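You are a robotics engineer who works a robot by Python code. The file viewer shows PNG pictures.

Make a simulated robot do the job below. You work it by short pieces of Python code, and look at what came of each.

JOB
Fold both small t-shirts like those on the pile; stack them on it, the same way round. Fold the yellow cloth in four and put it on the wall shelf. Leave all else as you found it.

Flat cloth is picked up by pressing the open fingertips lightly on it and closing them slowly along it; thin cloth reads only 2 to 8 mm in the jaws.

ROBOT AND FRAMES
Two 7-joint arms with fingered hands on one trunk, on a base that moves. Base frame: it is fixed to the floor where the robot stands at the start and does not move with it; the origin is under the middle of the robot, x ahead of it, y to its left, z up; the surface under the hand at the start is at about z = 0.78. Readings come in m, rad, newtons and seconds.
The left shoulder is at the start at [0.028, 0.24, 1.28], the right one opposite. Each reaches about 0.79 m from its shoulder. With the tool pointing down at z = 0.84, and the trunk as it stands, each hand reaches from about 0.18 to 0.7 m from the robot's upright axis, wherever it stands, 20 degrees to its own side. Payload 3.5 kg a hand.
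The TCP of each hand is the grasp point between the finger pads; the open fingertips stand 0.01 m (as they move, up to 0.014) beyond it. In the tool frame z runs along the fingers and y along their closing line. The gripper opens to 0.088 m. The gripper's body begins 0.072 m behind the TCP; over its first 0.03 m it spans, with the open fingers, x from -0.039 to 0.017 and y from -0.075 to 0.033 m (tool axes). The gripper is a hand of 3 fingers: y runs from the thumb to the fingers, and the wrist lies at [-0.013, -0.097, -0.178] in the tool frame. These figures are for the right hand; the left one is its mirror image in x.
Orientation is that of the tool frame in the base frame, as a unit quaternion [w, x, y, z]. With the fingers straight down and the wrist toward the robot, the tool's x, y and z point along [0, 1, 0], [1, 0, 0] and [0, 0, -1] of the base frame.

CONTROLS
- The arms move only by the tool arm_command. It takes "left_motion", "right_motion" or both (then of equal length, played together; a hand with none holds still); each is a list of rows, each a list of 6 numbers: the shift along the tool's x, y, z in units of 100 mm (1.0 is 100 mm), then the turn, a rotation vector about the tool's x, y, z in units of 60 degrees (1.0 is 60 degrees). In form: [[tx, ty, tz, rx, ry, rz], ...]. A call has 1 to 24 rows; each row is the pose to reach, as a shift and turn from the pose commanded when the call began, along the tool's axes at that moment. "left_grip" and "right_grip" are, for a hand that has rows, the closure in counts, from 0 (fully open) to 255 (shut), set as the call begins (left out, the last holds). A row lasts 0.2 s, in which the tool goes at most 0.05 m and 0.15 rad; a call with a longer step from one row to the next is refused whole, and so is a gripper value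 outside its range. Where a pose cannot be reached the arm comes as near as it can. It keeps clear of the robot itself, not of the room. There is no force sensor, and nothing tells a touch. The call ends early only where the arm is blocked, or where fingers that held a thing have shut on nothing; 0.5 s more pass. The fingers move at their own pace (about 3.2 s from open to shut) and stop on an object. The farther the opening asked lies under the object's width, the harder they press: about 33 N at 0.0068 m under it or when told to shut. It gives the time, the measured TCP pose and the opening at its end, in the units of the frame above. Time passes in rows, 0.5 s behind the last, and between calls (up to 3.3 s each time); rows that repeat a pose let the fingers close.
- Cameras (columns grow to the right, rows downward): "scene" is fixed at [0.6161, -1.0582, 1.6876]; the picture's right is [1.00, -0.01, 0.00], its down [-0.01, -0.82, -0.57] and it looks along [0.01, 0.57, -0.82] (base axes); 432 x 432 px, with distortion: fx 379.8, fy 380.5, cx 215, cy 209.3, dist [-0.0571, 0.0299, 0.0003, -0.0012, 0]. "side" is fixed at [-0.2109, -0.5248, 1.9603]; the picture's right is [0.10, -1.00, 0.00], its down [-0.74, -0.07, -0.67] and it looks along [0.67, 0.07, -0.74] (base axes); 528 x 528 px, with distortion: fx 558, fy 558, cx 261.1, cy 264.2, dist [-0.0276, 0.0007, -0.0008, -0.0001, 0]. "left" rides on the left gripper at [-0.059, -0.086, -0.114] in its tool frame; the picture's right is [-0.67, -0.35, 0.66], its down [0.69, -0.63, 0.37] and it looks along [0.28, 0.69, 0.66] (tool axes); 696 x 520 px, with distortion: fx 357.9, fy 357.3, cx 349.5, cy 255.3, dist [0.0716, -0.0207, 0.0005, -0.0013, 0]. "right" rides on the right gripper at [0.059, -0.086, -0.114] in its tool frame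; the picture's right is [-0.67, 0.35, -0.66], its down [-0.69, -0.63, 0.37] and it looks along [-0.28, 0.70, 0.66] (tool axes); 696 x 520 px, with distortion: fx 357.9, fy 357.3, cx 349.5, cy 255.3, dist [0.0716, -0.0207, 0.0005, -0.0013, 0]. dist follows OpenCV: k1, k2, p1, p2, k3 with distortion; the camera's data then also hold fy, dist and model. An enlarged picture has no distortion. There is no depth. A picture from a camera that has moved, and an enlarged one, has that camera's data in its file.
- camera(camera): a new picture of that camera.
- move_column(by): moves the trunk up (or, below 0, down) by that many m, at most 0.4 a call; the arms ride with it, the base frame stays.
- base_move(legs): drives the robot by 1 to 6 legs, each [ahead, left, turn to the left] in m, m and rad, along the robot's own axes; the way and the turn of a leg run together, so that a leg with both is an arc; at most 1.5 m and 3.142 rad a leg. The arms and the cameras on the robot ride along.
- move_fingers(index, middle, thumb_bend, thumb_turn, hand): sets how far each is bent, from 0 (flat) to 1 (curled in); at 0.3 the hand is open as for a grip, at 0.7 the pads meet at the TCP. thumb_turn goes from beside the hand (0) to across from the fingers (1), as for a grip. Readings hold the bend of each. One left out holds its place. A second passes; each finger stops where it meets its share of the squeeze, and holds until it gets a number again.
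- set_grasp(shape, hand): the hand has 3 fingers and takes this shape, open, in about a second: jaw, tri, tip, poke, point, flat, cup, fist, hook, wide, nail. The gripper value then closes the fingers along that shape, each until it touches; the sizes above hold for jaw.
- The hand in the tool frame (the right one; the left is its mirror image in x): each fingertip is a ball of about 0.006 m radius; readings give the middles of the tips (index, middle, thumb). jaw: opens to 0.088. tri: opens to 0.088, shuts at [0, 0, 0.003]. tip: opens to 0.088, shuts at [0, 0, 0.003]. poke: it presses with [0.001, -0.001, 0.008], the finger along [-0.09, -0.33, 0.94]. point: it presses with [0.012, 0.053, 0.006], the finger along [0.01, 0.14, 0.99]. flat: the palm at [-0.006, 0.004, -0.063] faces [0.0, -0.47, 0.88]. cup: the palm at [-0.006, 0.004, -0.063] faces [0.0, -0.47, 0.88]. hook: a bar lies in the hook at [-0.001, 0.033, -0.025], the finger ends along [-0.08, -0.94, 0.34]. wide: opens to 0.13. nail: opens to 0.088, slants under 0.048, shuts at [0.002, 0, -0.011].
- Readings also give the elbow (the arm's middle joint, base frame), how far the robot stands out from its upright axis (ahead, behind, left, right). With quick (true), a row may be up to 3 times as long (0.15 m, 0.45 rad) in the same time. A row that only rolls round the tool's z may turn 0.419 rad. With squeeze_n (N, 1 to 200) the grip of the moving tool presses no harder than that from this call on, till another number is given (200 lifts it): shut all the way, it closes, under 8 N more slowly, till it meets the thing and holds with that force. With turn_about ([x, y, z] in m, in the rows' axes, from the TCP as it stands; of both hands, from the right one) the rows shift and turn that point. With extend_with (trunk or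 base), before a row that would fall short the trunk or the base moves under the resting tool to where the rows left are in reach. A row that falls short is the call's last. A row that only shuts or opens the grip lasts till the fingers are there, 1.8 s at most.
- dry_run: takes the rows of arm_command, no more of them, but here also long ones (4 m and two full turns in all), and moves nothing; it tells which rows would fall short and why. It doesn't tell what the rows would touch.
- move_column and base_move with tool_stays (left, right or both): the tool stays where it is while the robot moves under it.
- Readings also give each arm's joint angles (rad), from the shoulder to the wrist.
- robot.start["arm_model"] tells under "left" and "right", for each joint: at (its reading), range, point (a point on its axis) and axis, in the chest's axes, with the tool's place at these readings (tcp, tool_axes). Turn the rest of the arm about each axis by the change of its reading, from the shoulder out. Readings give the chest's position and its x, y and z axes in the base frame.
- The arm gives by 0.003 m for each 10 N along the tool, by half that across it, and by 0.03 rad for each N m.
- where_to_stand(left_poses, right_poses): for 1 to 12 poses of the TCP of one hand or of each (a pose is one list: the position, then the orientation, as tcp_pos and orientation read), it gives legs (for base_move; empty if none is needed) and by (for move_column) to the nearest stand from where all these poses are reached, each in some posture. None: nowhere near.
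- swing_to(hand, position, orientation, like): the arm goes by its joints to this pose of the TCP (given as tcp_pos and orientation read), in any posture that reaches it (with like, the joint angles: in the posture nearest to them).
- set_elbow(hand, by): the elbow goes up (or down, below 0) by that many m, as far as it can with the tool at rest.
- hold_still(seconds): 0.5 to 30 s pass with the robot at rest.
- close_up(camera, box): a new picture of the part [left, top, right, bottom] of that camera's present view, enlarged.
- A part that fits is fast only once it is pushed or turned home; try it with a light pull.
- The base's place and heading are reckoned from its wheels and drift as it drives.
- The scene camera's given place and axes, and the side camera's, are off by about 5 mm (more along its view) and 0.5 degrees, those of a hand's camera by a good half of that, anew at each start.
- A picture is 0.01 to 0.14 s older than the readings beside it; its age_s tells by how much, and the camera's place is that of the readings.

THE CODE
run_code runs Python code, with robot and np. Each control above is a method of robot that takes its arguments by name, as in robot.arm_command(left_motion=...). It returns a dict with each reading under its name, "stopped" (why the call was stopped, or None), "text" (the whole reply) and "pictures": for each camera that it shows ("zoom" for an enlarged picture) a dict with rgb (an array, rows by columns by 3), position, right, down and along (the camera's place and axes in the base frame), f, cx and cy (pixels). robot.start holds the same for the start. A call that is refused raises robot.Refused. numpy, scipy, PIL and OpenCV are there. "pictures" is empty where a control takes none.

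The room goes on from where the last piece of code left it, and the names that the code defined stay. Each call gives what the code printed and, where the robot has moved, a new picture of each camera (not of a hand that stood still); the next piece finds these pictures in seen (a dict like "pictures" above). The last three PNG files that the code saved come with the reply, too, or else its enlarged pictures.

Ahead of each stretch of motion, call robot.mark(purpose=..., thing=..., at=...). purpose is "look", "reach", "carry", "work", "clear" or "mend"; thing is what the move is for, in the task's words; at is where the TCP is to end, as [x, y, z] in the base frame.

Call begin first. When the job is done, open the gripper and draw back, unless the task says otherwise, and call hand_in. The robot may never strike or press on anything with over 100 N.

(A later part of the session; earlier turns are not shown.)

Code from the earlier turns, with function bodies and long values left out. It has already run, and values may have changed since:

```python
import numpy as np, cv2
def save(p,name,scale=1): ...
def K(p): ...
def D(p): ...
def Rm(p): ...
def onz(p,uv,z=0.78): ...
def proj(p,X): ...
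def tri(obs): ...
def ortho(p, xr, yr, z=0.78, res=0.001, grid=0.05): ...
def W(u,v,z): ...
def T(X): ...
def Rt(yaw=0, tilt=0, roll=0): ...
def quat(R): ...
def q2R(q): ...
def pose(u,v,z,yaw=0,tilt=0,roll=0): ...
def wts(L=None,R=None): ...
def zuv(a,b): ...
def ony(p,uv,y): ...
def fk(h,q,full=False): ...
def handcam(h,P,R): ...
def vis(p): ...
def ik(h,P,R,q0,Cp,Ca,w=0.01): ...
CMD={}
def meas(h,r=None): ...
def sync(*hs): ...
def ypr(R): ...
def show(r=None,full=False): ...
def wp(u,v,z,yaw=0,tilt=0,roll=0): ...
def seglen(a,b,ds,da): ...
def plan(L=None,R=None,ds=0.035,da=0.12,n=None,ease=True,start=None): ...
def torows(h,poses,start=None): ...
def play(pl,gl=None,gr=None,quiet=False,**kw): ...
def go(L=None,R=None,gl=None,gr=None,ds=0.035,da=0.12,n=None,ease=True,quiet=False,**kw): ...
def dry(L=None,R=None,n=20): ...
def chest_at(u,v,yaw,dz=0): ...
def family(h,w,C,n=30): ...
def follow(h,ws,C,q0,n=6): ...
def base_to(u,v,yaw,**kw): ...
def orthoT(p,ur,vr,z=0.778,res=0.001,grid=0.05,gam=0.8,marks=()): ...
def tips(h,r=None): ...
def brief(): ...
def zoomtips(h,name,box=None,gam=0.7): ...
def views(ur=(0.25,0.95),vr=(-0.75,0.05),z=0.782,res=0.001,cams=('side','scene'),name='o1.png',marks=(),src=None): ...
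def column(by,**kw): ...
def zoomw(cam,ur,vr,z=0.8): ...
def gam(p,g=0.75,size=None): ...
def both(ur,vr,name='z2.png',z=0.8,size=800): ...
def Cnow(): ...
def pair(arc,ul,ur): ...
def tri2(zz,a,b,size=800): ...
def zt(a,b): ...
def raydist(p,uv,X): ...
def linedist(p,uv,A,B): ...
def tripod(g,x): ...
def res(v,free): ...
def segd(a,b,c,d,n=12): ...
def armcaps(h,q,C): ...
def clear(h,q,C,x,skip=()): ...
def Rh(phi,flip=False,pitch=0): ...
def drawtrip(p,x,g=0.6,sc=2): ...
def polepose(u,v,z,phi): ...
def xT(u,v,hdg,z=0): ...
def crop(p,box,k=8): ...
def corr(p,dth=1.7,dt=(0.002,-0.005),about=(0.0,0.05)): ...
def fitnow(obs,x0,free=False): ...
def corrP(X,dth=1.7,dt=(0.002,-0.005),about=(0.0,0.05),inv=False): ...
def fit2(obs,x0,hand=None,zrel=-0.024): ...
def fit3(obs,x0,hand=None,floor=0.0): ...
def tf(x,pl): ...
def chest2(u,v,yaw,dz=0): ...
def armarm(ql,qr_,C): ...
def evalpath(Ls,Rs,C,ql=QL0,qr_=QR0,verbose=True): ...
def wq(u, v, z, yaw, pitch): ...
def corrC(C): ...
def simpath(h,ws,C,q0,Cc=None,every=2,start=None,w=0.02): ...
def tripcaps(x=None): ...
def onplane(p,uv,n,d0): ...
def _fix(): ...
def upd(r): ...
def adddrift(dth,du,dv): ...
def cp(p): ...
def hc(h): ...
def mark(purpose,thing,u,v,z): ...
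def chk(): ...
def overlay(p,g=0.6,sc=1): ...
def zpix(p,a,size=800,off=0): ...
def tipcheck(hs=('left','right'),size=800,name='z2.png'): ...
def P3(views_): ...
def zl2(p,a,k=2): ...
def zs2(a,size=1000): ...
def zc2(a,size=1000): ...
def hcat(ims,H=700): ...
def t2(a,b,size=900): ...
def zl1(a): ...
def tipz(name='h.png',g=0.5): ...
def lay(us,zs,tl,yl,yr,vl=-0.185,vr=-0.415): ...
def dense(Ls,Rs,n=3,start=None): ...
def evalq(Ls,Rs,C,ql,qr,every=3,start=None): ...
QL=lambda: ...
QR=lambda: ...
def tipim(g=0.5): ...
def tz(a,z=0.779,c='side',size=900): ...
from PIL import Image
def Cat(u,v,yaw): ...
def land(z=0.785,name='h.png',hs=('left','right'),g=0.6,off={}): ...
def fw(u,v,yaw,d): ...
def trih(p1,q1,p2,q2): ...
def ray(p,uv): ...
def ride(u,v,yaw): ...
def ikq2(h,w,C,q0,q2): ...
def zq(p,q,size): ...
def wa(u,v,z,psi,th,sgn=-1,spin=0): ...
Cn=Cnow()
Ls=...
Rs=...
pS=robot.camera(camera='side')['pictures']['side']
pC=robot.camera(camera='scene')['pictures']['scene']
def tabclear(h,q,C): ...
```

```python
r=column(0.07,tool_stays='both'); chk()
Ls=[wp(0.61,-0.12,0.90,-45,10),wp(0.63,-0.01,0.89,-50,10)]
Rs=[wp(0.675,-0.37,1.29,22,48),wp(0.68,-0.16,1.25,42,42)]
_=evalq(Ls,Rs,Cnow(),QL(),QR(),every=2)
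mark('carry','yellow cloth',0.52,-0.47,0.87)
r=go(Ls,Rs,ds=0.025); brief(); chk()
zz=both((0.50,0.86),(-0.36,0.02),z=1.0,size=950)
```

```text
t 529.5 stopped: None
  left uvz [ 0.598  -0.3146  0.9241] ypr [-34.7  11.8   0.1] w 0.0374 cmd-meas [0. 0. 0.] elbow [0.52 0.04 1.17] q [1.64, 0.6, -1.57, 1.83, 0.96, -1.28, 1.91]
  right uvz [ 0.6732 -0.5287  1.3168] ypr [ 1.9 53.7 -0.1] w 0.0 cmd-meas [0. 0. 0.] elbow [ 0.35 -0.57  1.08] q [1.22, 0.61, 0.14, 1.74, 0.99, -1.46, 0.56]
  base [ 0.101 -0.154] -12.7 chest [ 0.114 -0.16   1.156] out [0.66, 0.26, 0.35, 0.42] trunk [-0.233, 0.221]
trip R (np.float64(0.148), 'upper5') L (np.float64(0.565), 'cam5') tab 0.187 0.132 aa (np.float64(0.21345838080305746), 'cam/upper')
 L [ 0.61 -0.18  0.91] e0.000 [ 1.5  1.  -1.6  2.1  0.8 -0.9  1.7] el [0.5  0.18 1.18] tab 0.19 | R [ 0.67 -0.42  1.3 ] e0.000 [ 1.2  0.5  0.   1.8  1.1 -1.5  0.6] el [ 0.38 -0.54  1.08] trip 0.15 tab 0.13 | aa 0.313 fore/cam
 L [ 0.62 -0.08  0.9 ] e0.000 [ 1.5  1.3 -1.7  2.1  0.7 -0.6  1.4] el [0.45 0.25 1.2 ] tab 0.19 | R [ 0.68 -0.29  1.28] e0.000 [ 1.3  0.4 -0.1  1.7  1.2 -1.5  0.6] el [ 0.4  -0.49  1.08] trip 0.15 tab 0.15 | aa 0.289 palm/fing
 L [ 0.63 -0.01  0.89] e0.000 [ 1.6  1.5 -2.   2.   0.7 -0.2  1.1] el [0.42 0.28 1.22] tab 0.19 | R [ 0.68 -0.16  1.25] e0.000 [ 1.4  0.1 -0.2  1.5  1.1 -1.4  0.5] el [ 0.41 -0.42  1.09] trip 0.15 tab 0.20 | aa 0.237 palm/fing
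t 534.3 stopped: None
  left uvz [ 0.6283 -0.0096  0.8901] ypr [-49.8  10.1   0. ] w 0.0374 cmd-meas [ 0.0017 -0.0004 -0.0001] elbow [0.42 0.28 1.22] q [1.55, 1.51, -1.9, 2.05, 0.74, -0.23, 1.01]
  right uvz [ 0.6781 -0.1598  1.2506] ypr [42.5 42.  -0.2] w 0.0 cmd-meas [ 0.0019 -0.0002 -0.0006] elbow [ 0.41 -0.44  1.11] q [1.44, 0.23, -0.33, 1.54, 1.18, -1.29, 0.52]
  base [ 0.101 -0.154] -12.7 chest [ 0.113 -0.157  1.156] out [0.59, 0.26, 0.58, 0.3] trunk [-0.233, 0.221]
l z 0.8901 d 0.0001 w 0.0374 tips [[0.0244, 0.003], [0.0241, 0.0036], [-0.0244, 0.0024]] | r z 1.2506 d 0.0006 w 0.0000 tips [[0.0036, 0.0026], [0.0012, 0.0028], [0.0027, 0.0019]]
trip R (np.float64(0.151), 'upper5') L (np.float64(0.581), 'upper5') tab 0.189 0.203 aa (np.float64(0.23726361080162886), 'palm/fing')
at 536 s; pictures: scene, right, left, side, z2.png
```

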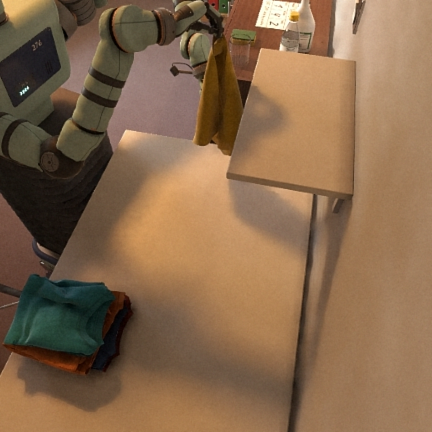

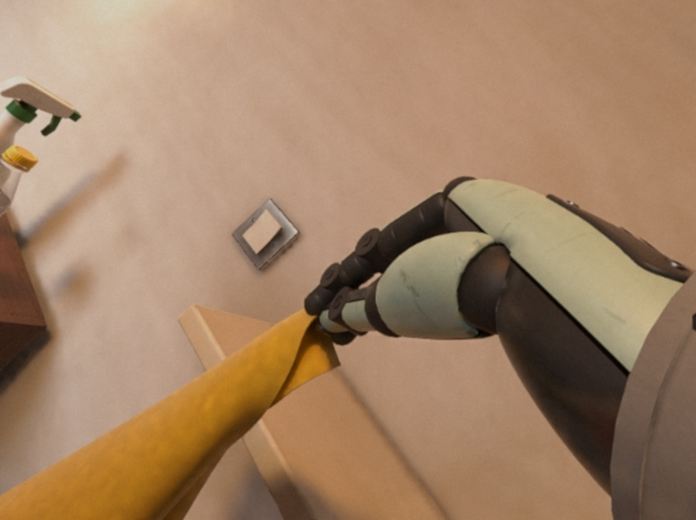

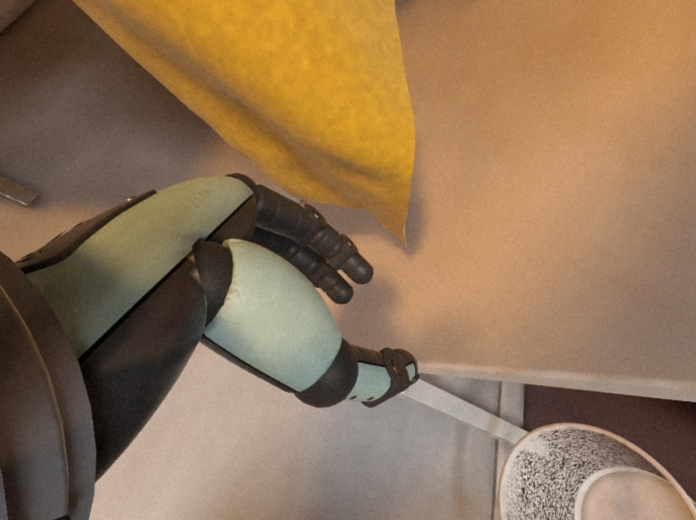

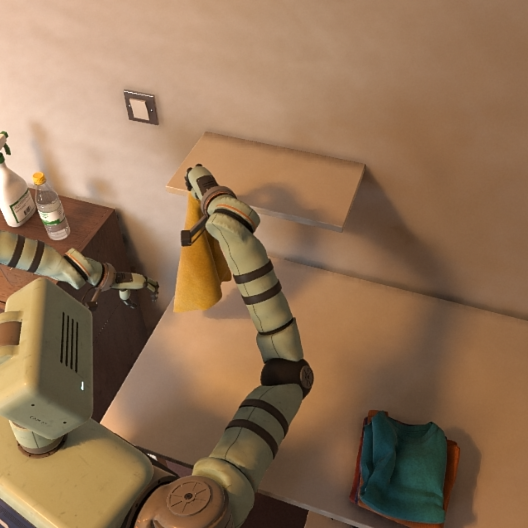

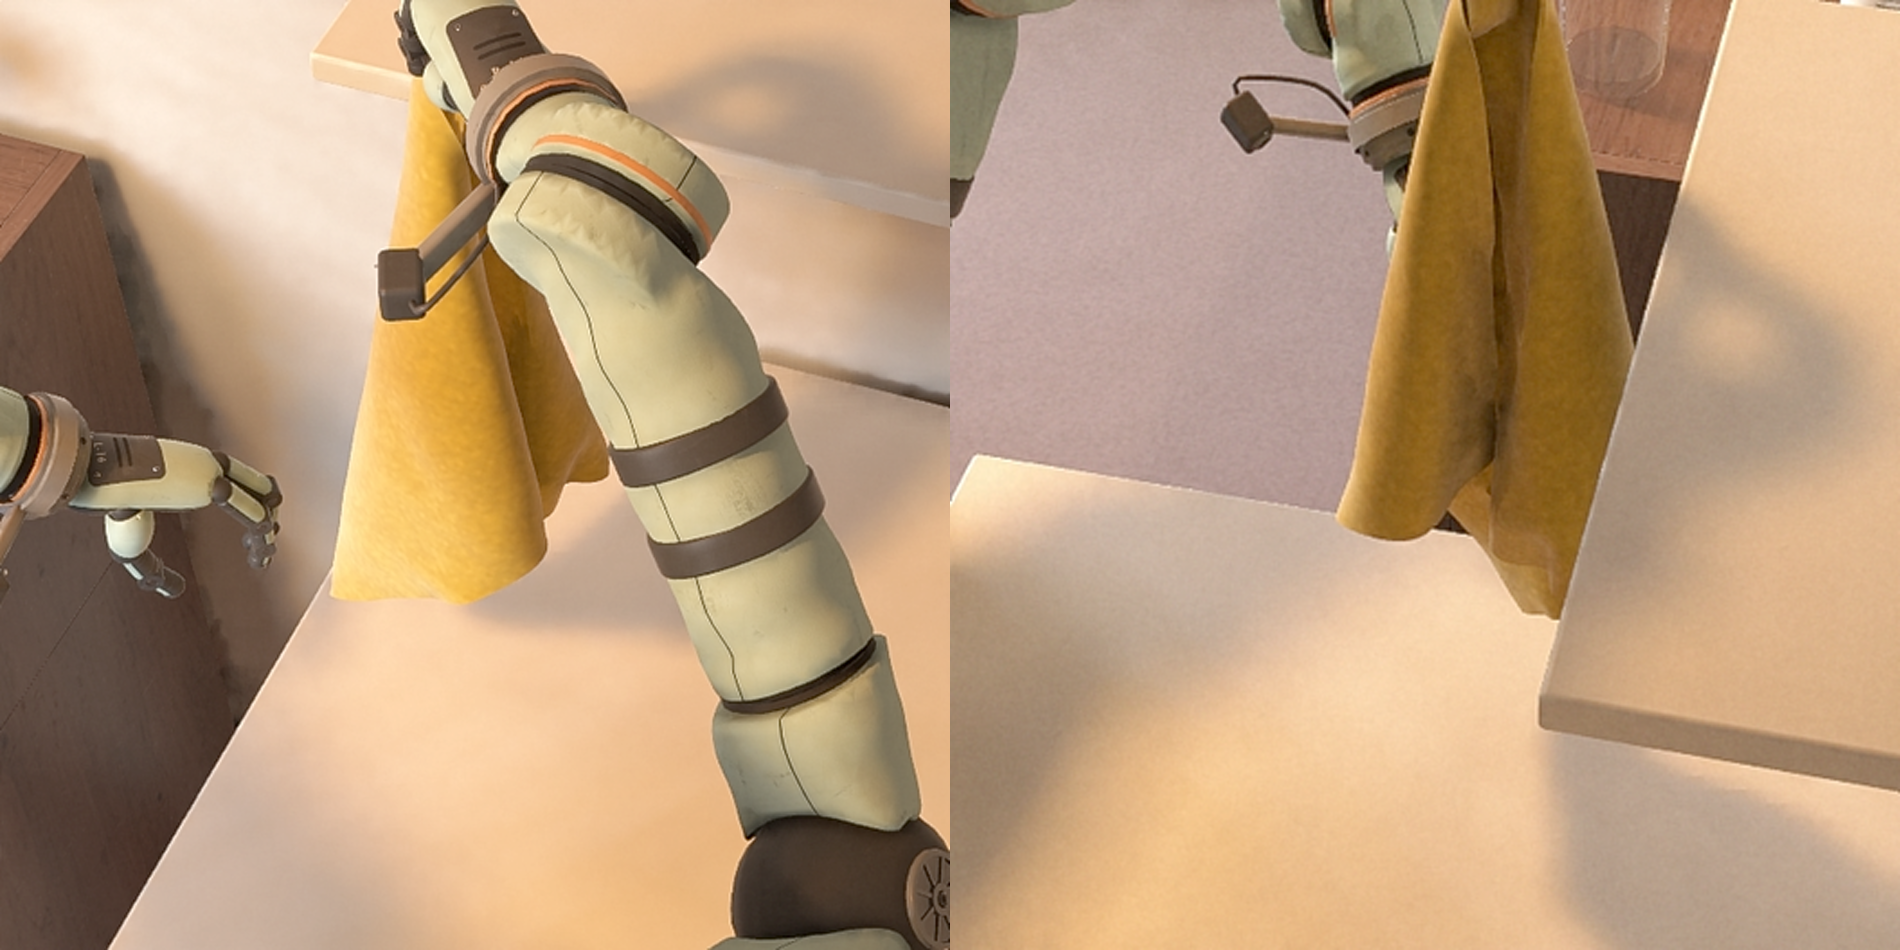

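```python
Rs=[wp(0.685,-0.145,1.245,68,38),wp(0.66,-0.19,1.185,68,36),wp(0.605,-0.30,1.06,64,28),wp(0.555,-0.405,0.95,55,20),wp(0.525,-0.47,0.875,45,14)]
_=simpath('right',Rs,Cnow(),QR(),every=3)
r=go(None,Rs,ds=0.03); brief(); chk()
src=views((0.33,0.92),(-0.65,0.0),res=0.0008)
```

```text
0 [ 0.68 -0.16  1.25] [46. 41. -0.] e0.000 q [ 1.45  0.23 -0.31  1.49  1.28 -1.27  0.41] el [ 0.42 -0.44  1.11] wr [ 0.56 -0.3   1.32] (np.float64(0.151), 'upper5') tab 0.20
3 [ 0.68 -0.15  1.25] [66. 38. -0.] e0.000 q [ 1.55  0.17 -0.19  1.12  1.75 -1.4  -0.06] el [ 0.42 -0.41  1.14] wr [ 0.62 -0.32  1.32] (np.float64(0.151), 'upper5') tab 0.16
6 [ 0.66 -0.2   1.18] [68. 35.  0.] e0.000 q [ 1.32  0.26 -0.21  1.38  1.83 -1.5  -0.03] el [ 0.4  -0.46  1.07] wr [ 0.6  -0.37  1.26] (np.float64(0.15), 'upper5') tab 0.14
9 [ 0.62 -0.26  1.1 ] [65. 31.  0.] e0.000 q [ 1.08  0.39 -0.21  1.61  1.86 -1.57 -0.  ] el [ 0.36 -0.51  1.02] wr [ 0.56 -0.43  1.21] (np.float64(0.148), 'upper5') tab 0.09
12 [ 0.59 -0.33  1.03] [62. 26.  0.] e0.000 q [ 0.85  0.5  -0.17  1.76  1.87 -1.6  -0.03] el [ 0.31 -0.55  0.98] wr [ 0.52 -0.48  1.15] (np.float64(0.146), 'upper5') tab 0.04
15 [ 0.56 -0.4   0.96] [56. 21.  0.] e0.000 q [ 0.62  0.58 -0.1   1.85  1.83 -1.61 -0.1 ] el [ 0.24 -0.58  0.95] wr [ 0.48 -0.53  1.09] (np.float64(0.144), 'upper5') tab 0.04
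18 [ 0.53 -0.46  0.89] [46. 15.  0.] e0.000 q [ 0.4   0.6  -0.02  1.87  1.7  -1.57 -0.17] el [ 0.18 -0.58  0.92] wr [ 0.44 -0.57  1.03] (np.float64(0.136), 'fore0') tab 0.03
19 [ 0.52 -0.47  0.88] [45. 14. -0.] e0.000 q [ 0.37  0.6  -0.01  1.86  1.68 -1.56 -0.19] el [ 0.17 -0.58  0.92] wr [ 0.44 -0.58  1.02] (np.float64(0.127), 'upper0') tab 0.03
t 543.1 stopped: None
  left uvz [ 0.6287 -0.0107  0.8906] ypr [-49.8  10.    0.1] w 0.0374 cmd-meas [ 0.0013  0.0007 -0.0006] elbow [0.42 0.28 1.22] q [1.55, 1.5, -1.91, 2.05, 0.74, -0.23, 1.0]
  right uvz [ 0.5252 -0.4702  0.8756] ypr [45.1 14.3 -0.2] w 0.0 cmd-meas [-0.0002  0.0002 -0.0006] elbow [ 0.16 -0.61  0.94] q [0.39, 0.74, -0.12, 1.87, 1.69, -1.39, -0.2]
  base [ 0.101 -0.154] -12.7 chest [ 0.112 -0.158  1.157] out [0.53, 0.26, 0.57, 0.51] trunk [-0.233, 0.221]
l z 0.8906 d 0.0006 w 0.0374 tips [[0.0244, 0.003], [0.0241, 0.0036], [-0.0244, 0.0024]] | r z 0.8756 d 0.0006 w 0.0000 tips [[0.0036, 0.0026], [0.0012, 0.0028], [0.0027, 0.0019]]
trip R (np.float64(0.124), 'upper0') L (np.float64(0.579), 'upper5') tab 0.190 0.041 aa (np.float64(0.35508166171116484), 'upper/upper')
at 543 s; pictures: scene, right, side, o1.png
```

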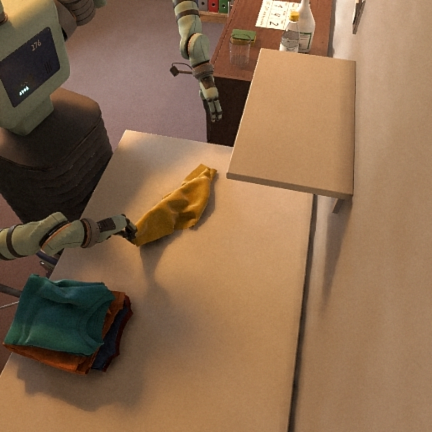

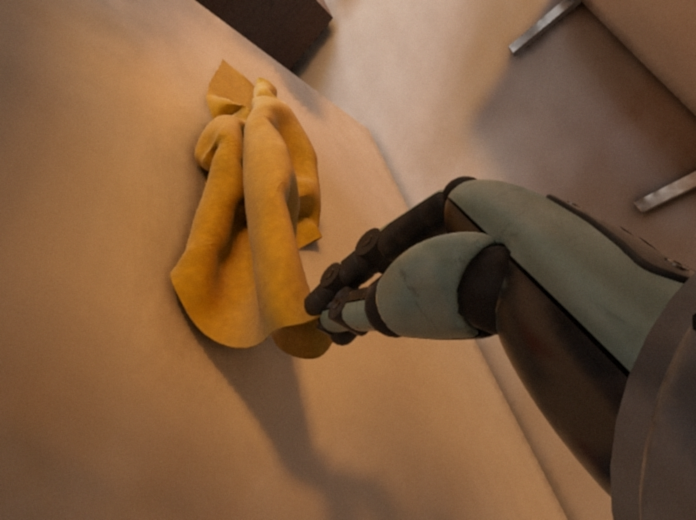

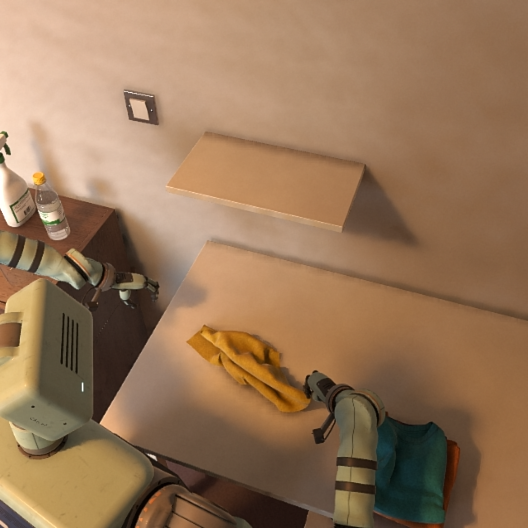

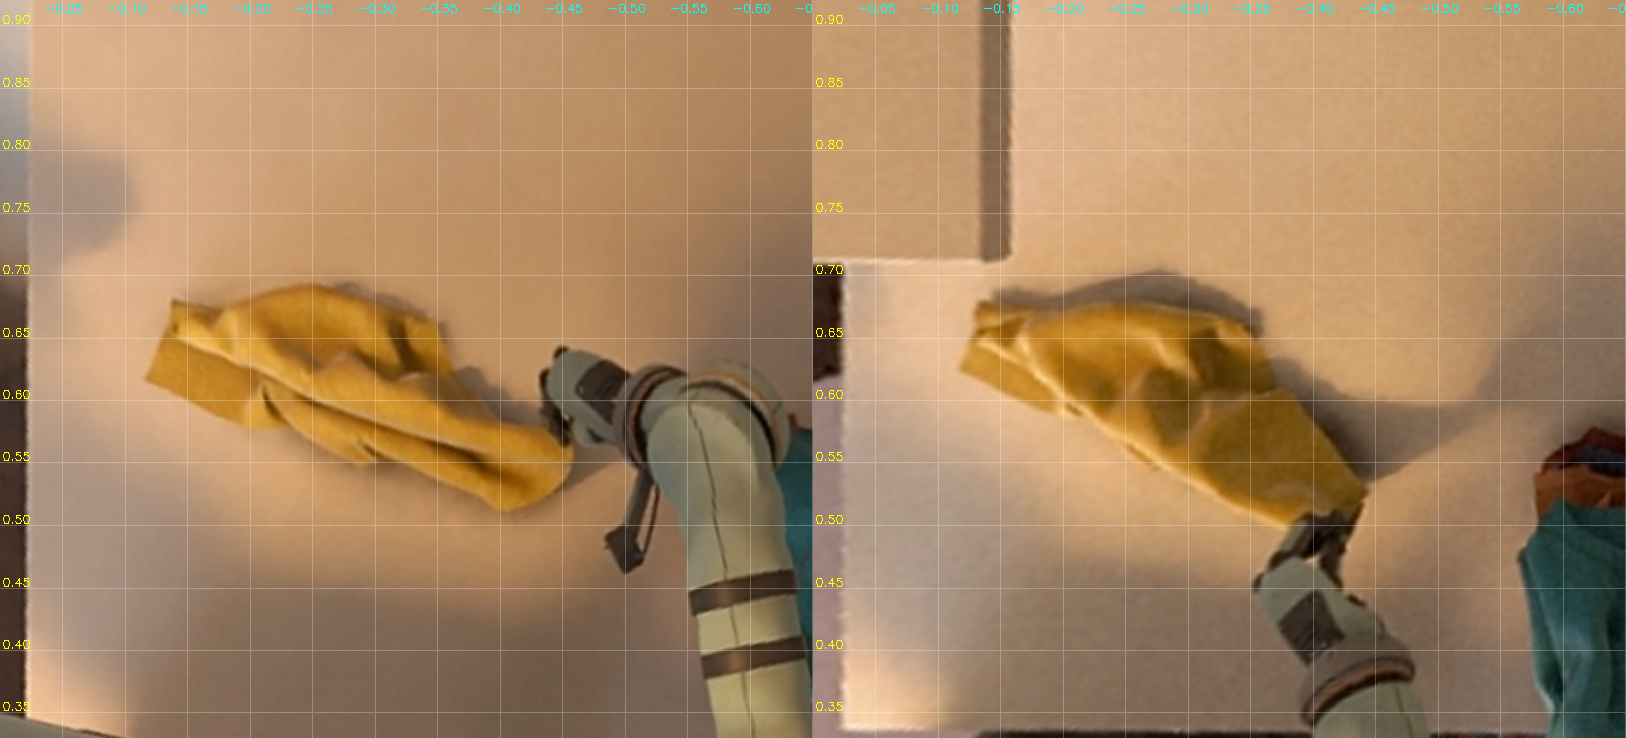

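```python
zz=both((0.50,0.72),(-0.48,-0.10),z=0.80,size=950)
r=robot.close_up(camera='right',box=[100,50,410,370]); pz=cp(r['pictures']['zoom']); Image.fromarray(gam(pz,0.6,size=1000)).save('h.png')
```

```text
at 543 s; pictures: z2.png, h.png
```

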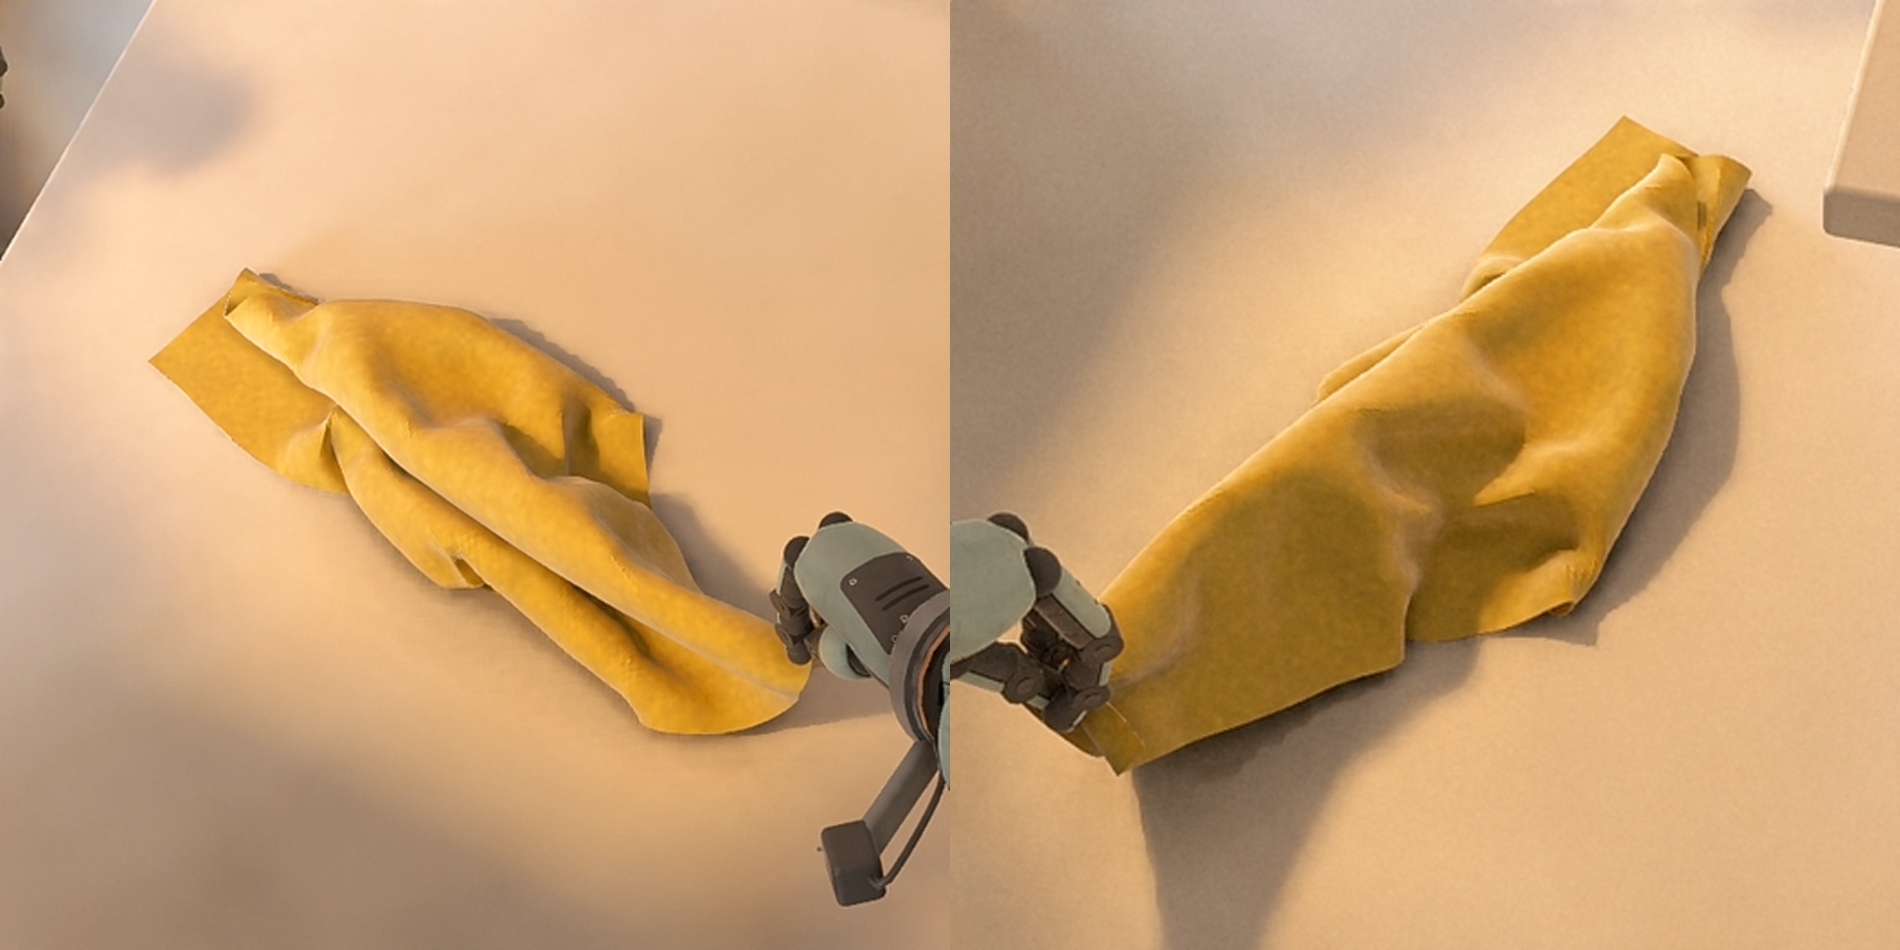

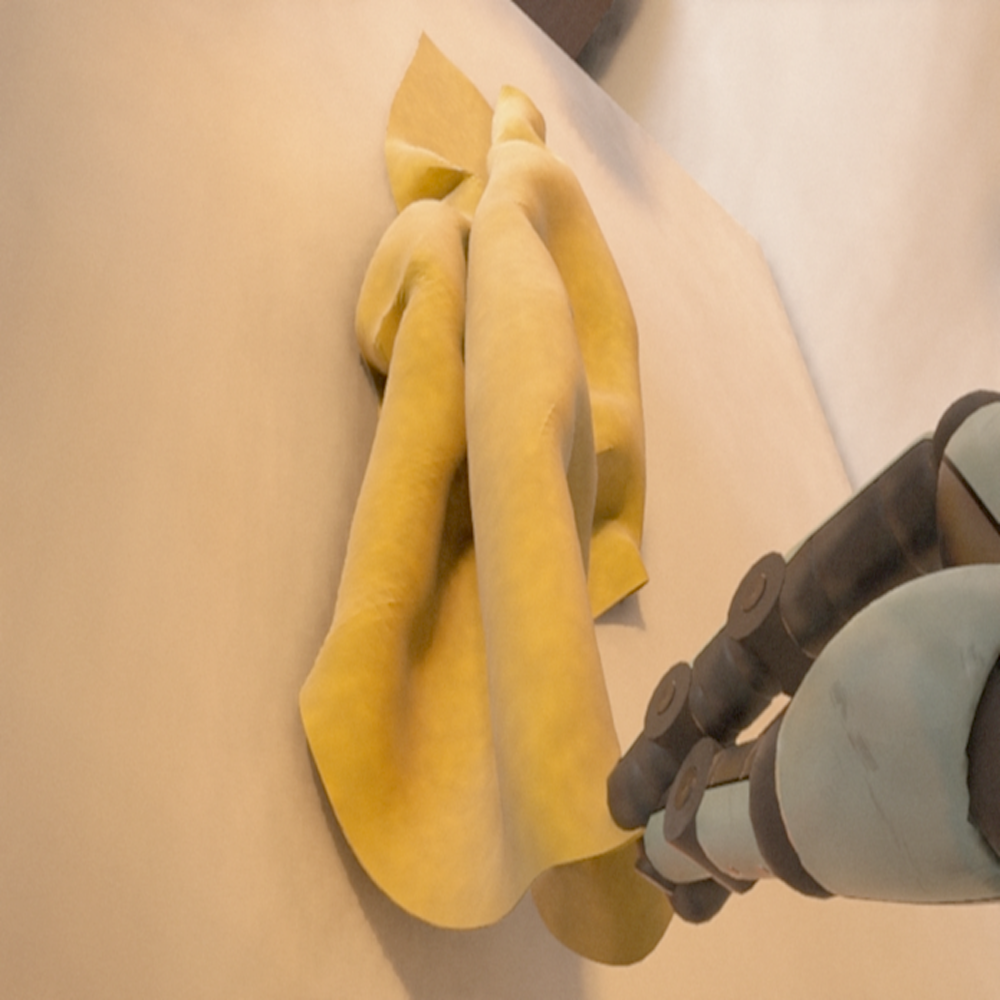

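```python
print('B',t2((643,415),(1572,612),950),'C',t2((150,360),(1624,117),950),'edge1',t2((612,400),(1600,555),950),'edge2',t2((647,480),(1480,635),950),'pleat',t2((652,505),(1403,655),950))
mark('reach','yellow cloth',0.655,-0.35,0.79)
r=go([wp(0.645,-0.20,0.885,-52,8),wp(0.655,-0.345,0.84,-55,2)],None,gl=135); chk(); print(tips('left').round(3)); land(hs=('left',),z=0.785)
Image.open('h.png').crop((250,150,620,480)).resize((1110,990),Image.LANCZOS).save('h.png')
```

```text
B ([0.663, -0.348, 0.789], 0.0004) C ([0.623, -0.112, 0.78], 0.0017) edge1 ([0.667, -0.329, 0.793], 0.0042) edge2 ([0.633, -0.361, 0.784], 0.0005) pleat ([0.613, -0.374, 0.792], 0.0062)
t 546.4 stopped: None
  left uvz [ 0.6547 -0.3448  0.8407] ypr [-54.7   2.   -0. ] w 0.041 cmd-meas [ 0.0003 -0.0002 -0.0007] elbow [ 0.51 -0.02  1.17] q [1.73, 0.38, -1.92, 1.22, 1.39, -0.47, 0.96]
  right uvz [ 0.5251 -0.471   0.8755] ypr [45.1 14.3 -0.2] w 0.0 cmd-meas [-0.0001  0.001  -0.0005] elbow [ 0.16 -0.61  0.94] q [0.39, 0.74, -0.12, 1.88, 1.69, -1.39, -0.19]
  base [ 0.101 -0.154] -12.7 chest [ 0.113 -0.16   1.157] out [0.64, 0.26, 0.3, 0.51] trunk [-0.233, 0.221]
trip R (np.float64(0.124), 'fore0') L (np.float64(0.577), 'upper5') tab 0.136 0.041 aa (np.float64(0.10112997457153663), 'fing/fing')
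[[ 0.666 -0.37   0.839]
 [ 0.678 -0.36   0.839]
 [ 0.639 -0.323  0.837]]
at 546 s; pictures: scene, left, side, h.png
```

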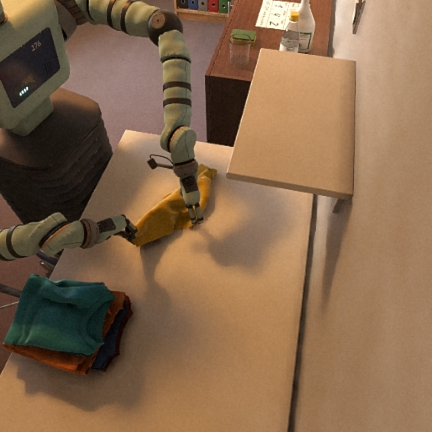

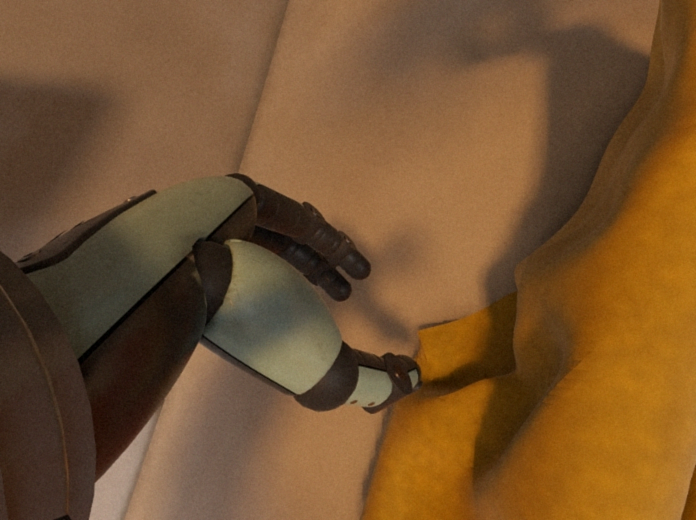

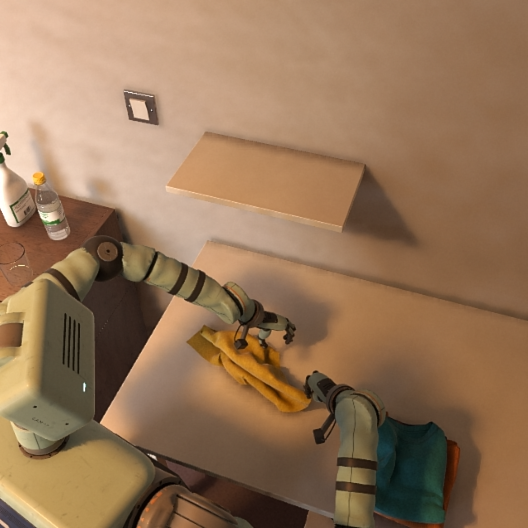

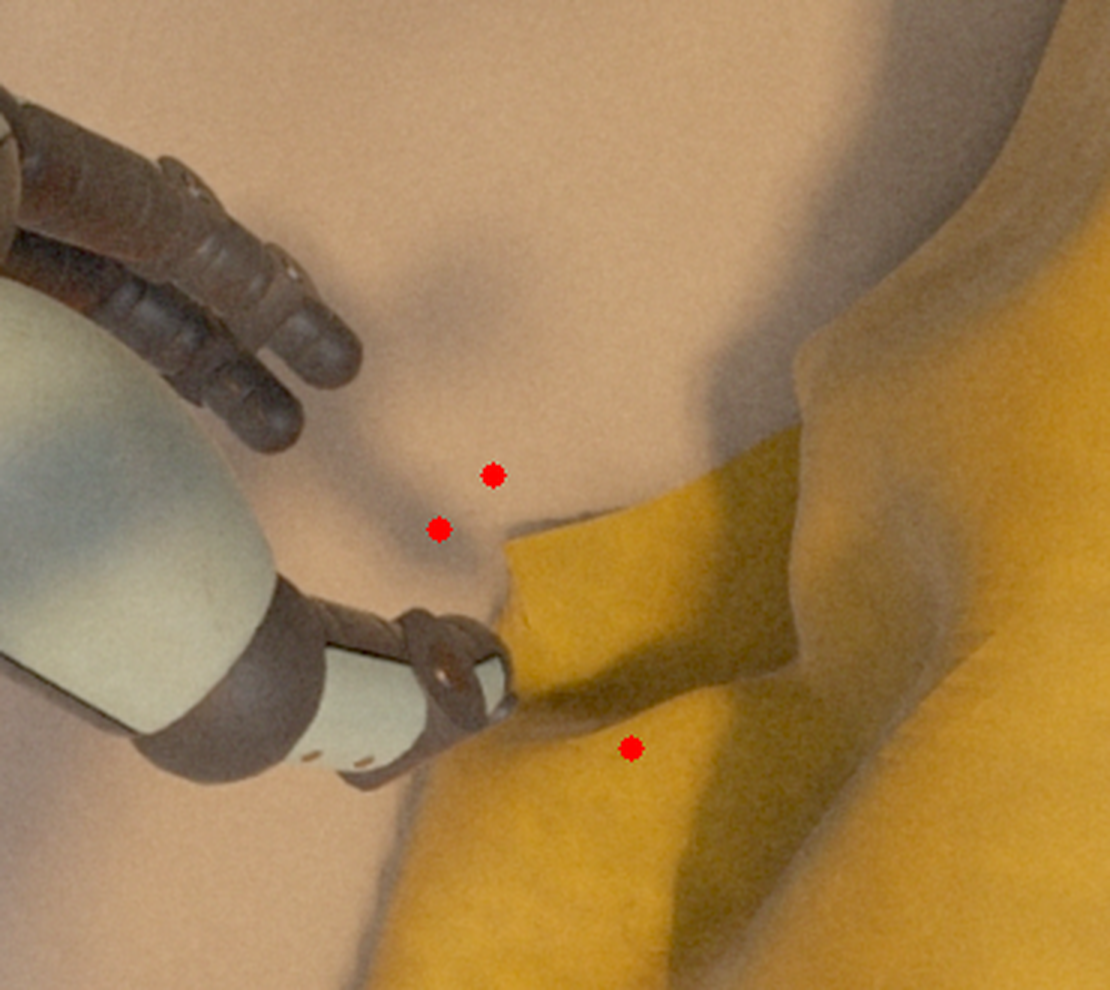

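```python
r=go([wp(0.660,-0.351,0.81,-55,1),wp(0.659,-0.350,0.7895,-55,0)],None,n=5,quiet=True); brief()
a=zoomtips('left',None,box=[270,220,510,420],gam=0.55)
r=go([wp(*fw(0.659,-0.350,-55,-0.010),0.7895,-55,0)],None,gl=255,n=8,ease=False,squeeze_n=12); brief()
b=zoomtips('left',None,box=[270,220,510,420],gam=0.55); Image.fromarray(np.hstack([a,b])).save('h.png')
```

```text
l z 0.7902 d 0.0007 w 0.0410 tips [[0.0271, 0.003], [0.0261, 0.0025], [-0.027, 0.0025]] | r z 0.8755 d 0.0005 w 0.0000 tips [[0.0036, 0.0026], [0.0012, 0.0028], [0.0027, 0.0019]]
t 549.9 stopped: None
  left uvz [ 0.6532 -0.3418  0.7914] ypr [-54.9  -0.1   0.1] w 0.0 cmd-meas [ 0.0001 -0.     -0.0019] elbow [ 0.51 -0.03  1.13] q [1.62, 0.3, -1.92, 1.09, 1.43, -0.45, 0.84]
  right uvz [ 0.5249 -0.4712  0.8755] ypr [45.1 14.3 -0.2] w 0.0 cmd-meas [ 0.0001  0.0012 -0.0005] elbow [ 0.16 -0.61  0.94] q [0.39, 0.74, -0.12, 1.87, 1.69, -1.39, -0.19]
  base [ 0.101 -0.154] -12.7 chest [ 0.112 -0.16   1.157] out [0.62, 0.26, 0.3, 0.51] trunk [-0.233, 0.221]
l z 0.7914 d 0.0019 w 0.0000 tips [[0.0029, 0.003], [0.001, 0.0057], [-0.0099, 0.0043]] | r z 0.8755 d 0.0005 w 0.0000 tips [[0.0036, 0.0026], [0.0012, 0.0028], [0.0027, 0.0019]]
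at 550 s; pictures: scene, left, side, h.png
```

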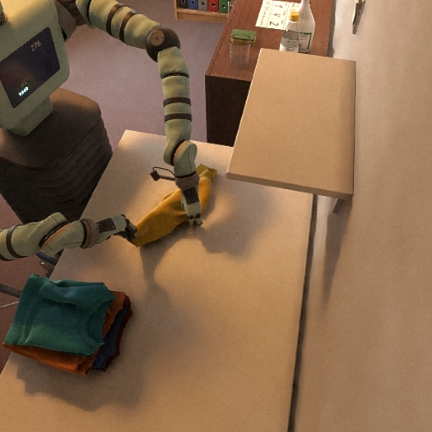

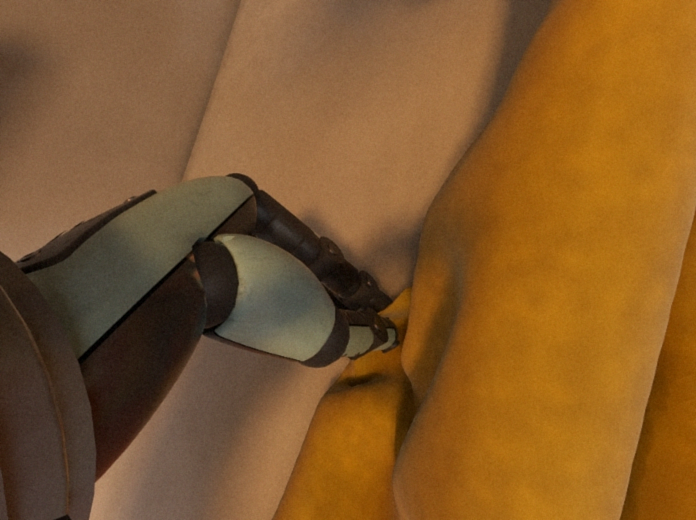

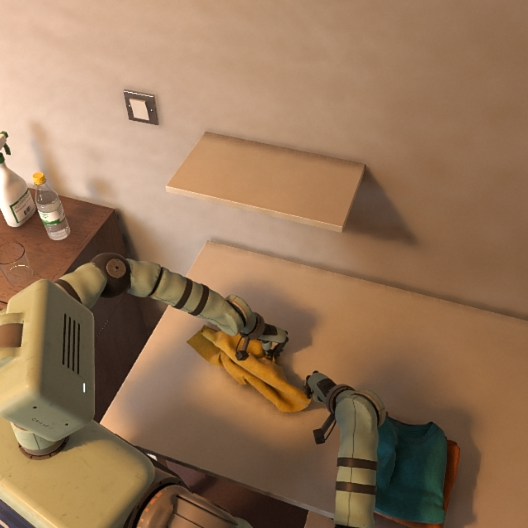

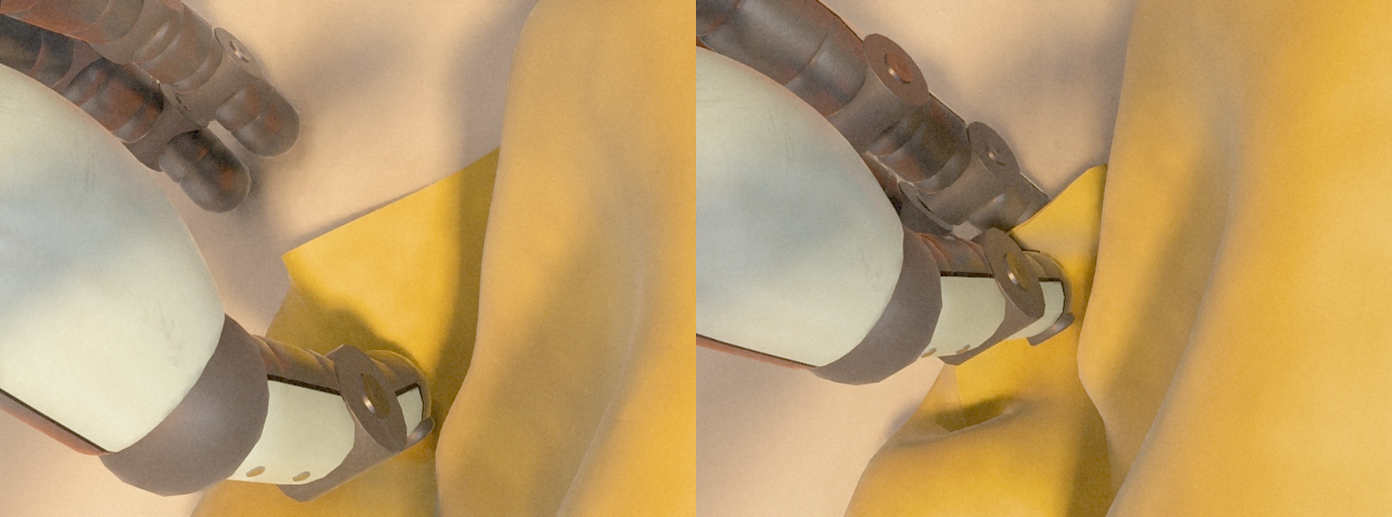

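```python
mark('work','yellow cloth',0.63,-0.20,1.14)
Ls=[wp(0.655,-0.335,0.84,-52,3),wp(0.65,-0.27,0.97,-38,14),wp(0.635,-0.205,1.135,-22,28)]
Rs=[wp(0.532,-0.468,0.90,42,14),wp(0.575,-0.455,0.99,30,20),wp(0.625,-0.445,1.135,15,28)]
_=evalq(Ls,Rs,Cnow(),QL(),QR())
r=go(Ls,Rs,ds=0.03); brief(); chk()
zz=both((0.45,0.82),(-0.52,-0.13),z=0.98,size=950)
```

```text
L [ 0.65 -0.3   0.91] e0.000 [ 1.7  0.6 -1.7  1.6  1.  -0.8  1.5] el [0.53 0.05 1.19] tab 0.14 | R [ 0.55 -0.46  0.95] e0.000 [ 0.5  0.8 -0.1  2.   1.6 -1.4  0.1] el [ 0.19 -0.62  0.96] trip 0.14 tab 0.07 | aa 0.109 fing/fing
 L [ 0.65 -0.25  1.02] e0.000 [ 1.8  0.9 -1.6  2.   1.  -1.1  1.9] el [0.51 0.11 1.25] tab 0.18 | R [ 0.59 -0.45  1.03] e0.000 [ 0.7  0.8 -0.1  2.   1.4 -1.4  0.5] el [ 0.24 -0.62  0.99] trip 0.14 tab 0.08 | aa 0.129 fing/fing
 L [ 0.64 -0.2   1.14] e0.000 [ 2.   1.1 -1.6  2.2  1.2 -1.4  2.1] el [0.48 0.15 1.3 ] tab 0.24 | R [ 0.62 -0.44  1.14] e0.000 [ 1.   0.8 -0.2  2.   1.3 -1.6  0.8] el [ 0.3  -0.61  1.04] trip 0.14 tab 0.10 | aa 0.160 fing/fing
t 553.6 stopped: None
  left uvz [ 0.6336 -0.2042  1.1361] ypr [-21.6  28.2  -0.2] w 0.0 cmd-meas [ 0.0014 -0.0008 -0.0011] elbow [0.47 0.15 1.32] q [2.09, 1.08, -1.64, 2.17, 1.15, -1.4, 2.11]
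  right uvz [ 0.6242 -0.4443  1.137 ] ypr [15.2 28.2  0.2] w 0.0 cmd-meas [ 0.0008 -0.0007 -0.002 ] elbow [ 0.29 -0.62  1.05] q [0.97, 0.79, -0.16, 1.97, 1.35, -1.57, 0.8]
  base [ 0.101 -0.154] -12.7 chest [ 0.113 -0.159  1.156] out [0.6, 0.26, 0.45, 0.48] trunk [-0.233, 0.221]
l z 1.1361 d 0.0011 w 0.0000 tips [[0.0, 0.0028], [-0.0017, 0.0028], [-0.006, 0.0024]] | r z 1.1370 d 0.0020 w 0.0000 tips [[0.0051, 0.0039], [0.0026, 0.0029], [0.0045, 0.0002]]
trip R (np.float64(0.146), 'upper5') L (np.float64(0.575), 'upper5') tab 0.239 0.101 aa (np.float64(0.15982443001369515), 'fing/fing')
at 555 s; pictures: scene, right, left, side, z2.png
```

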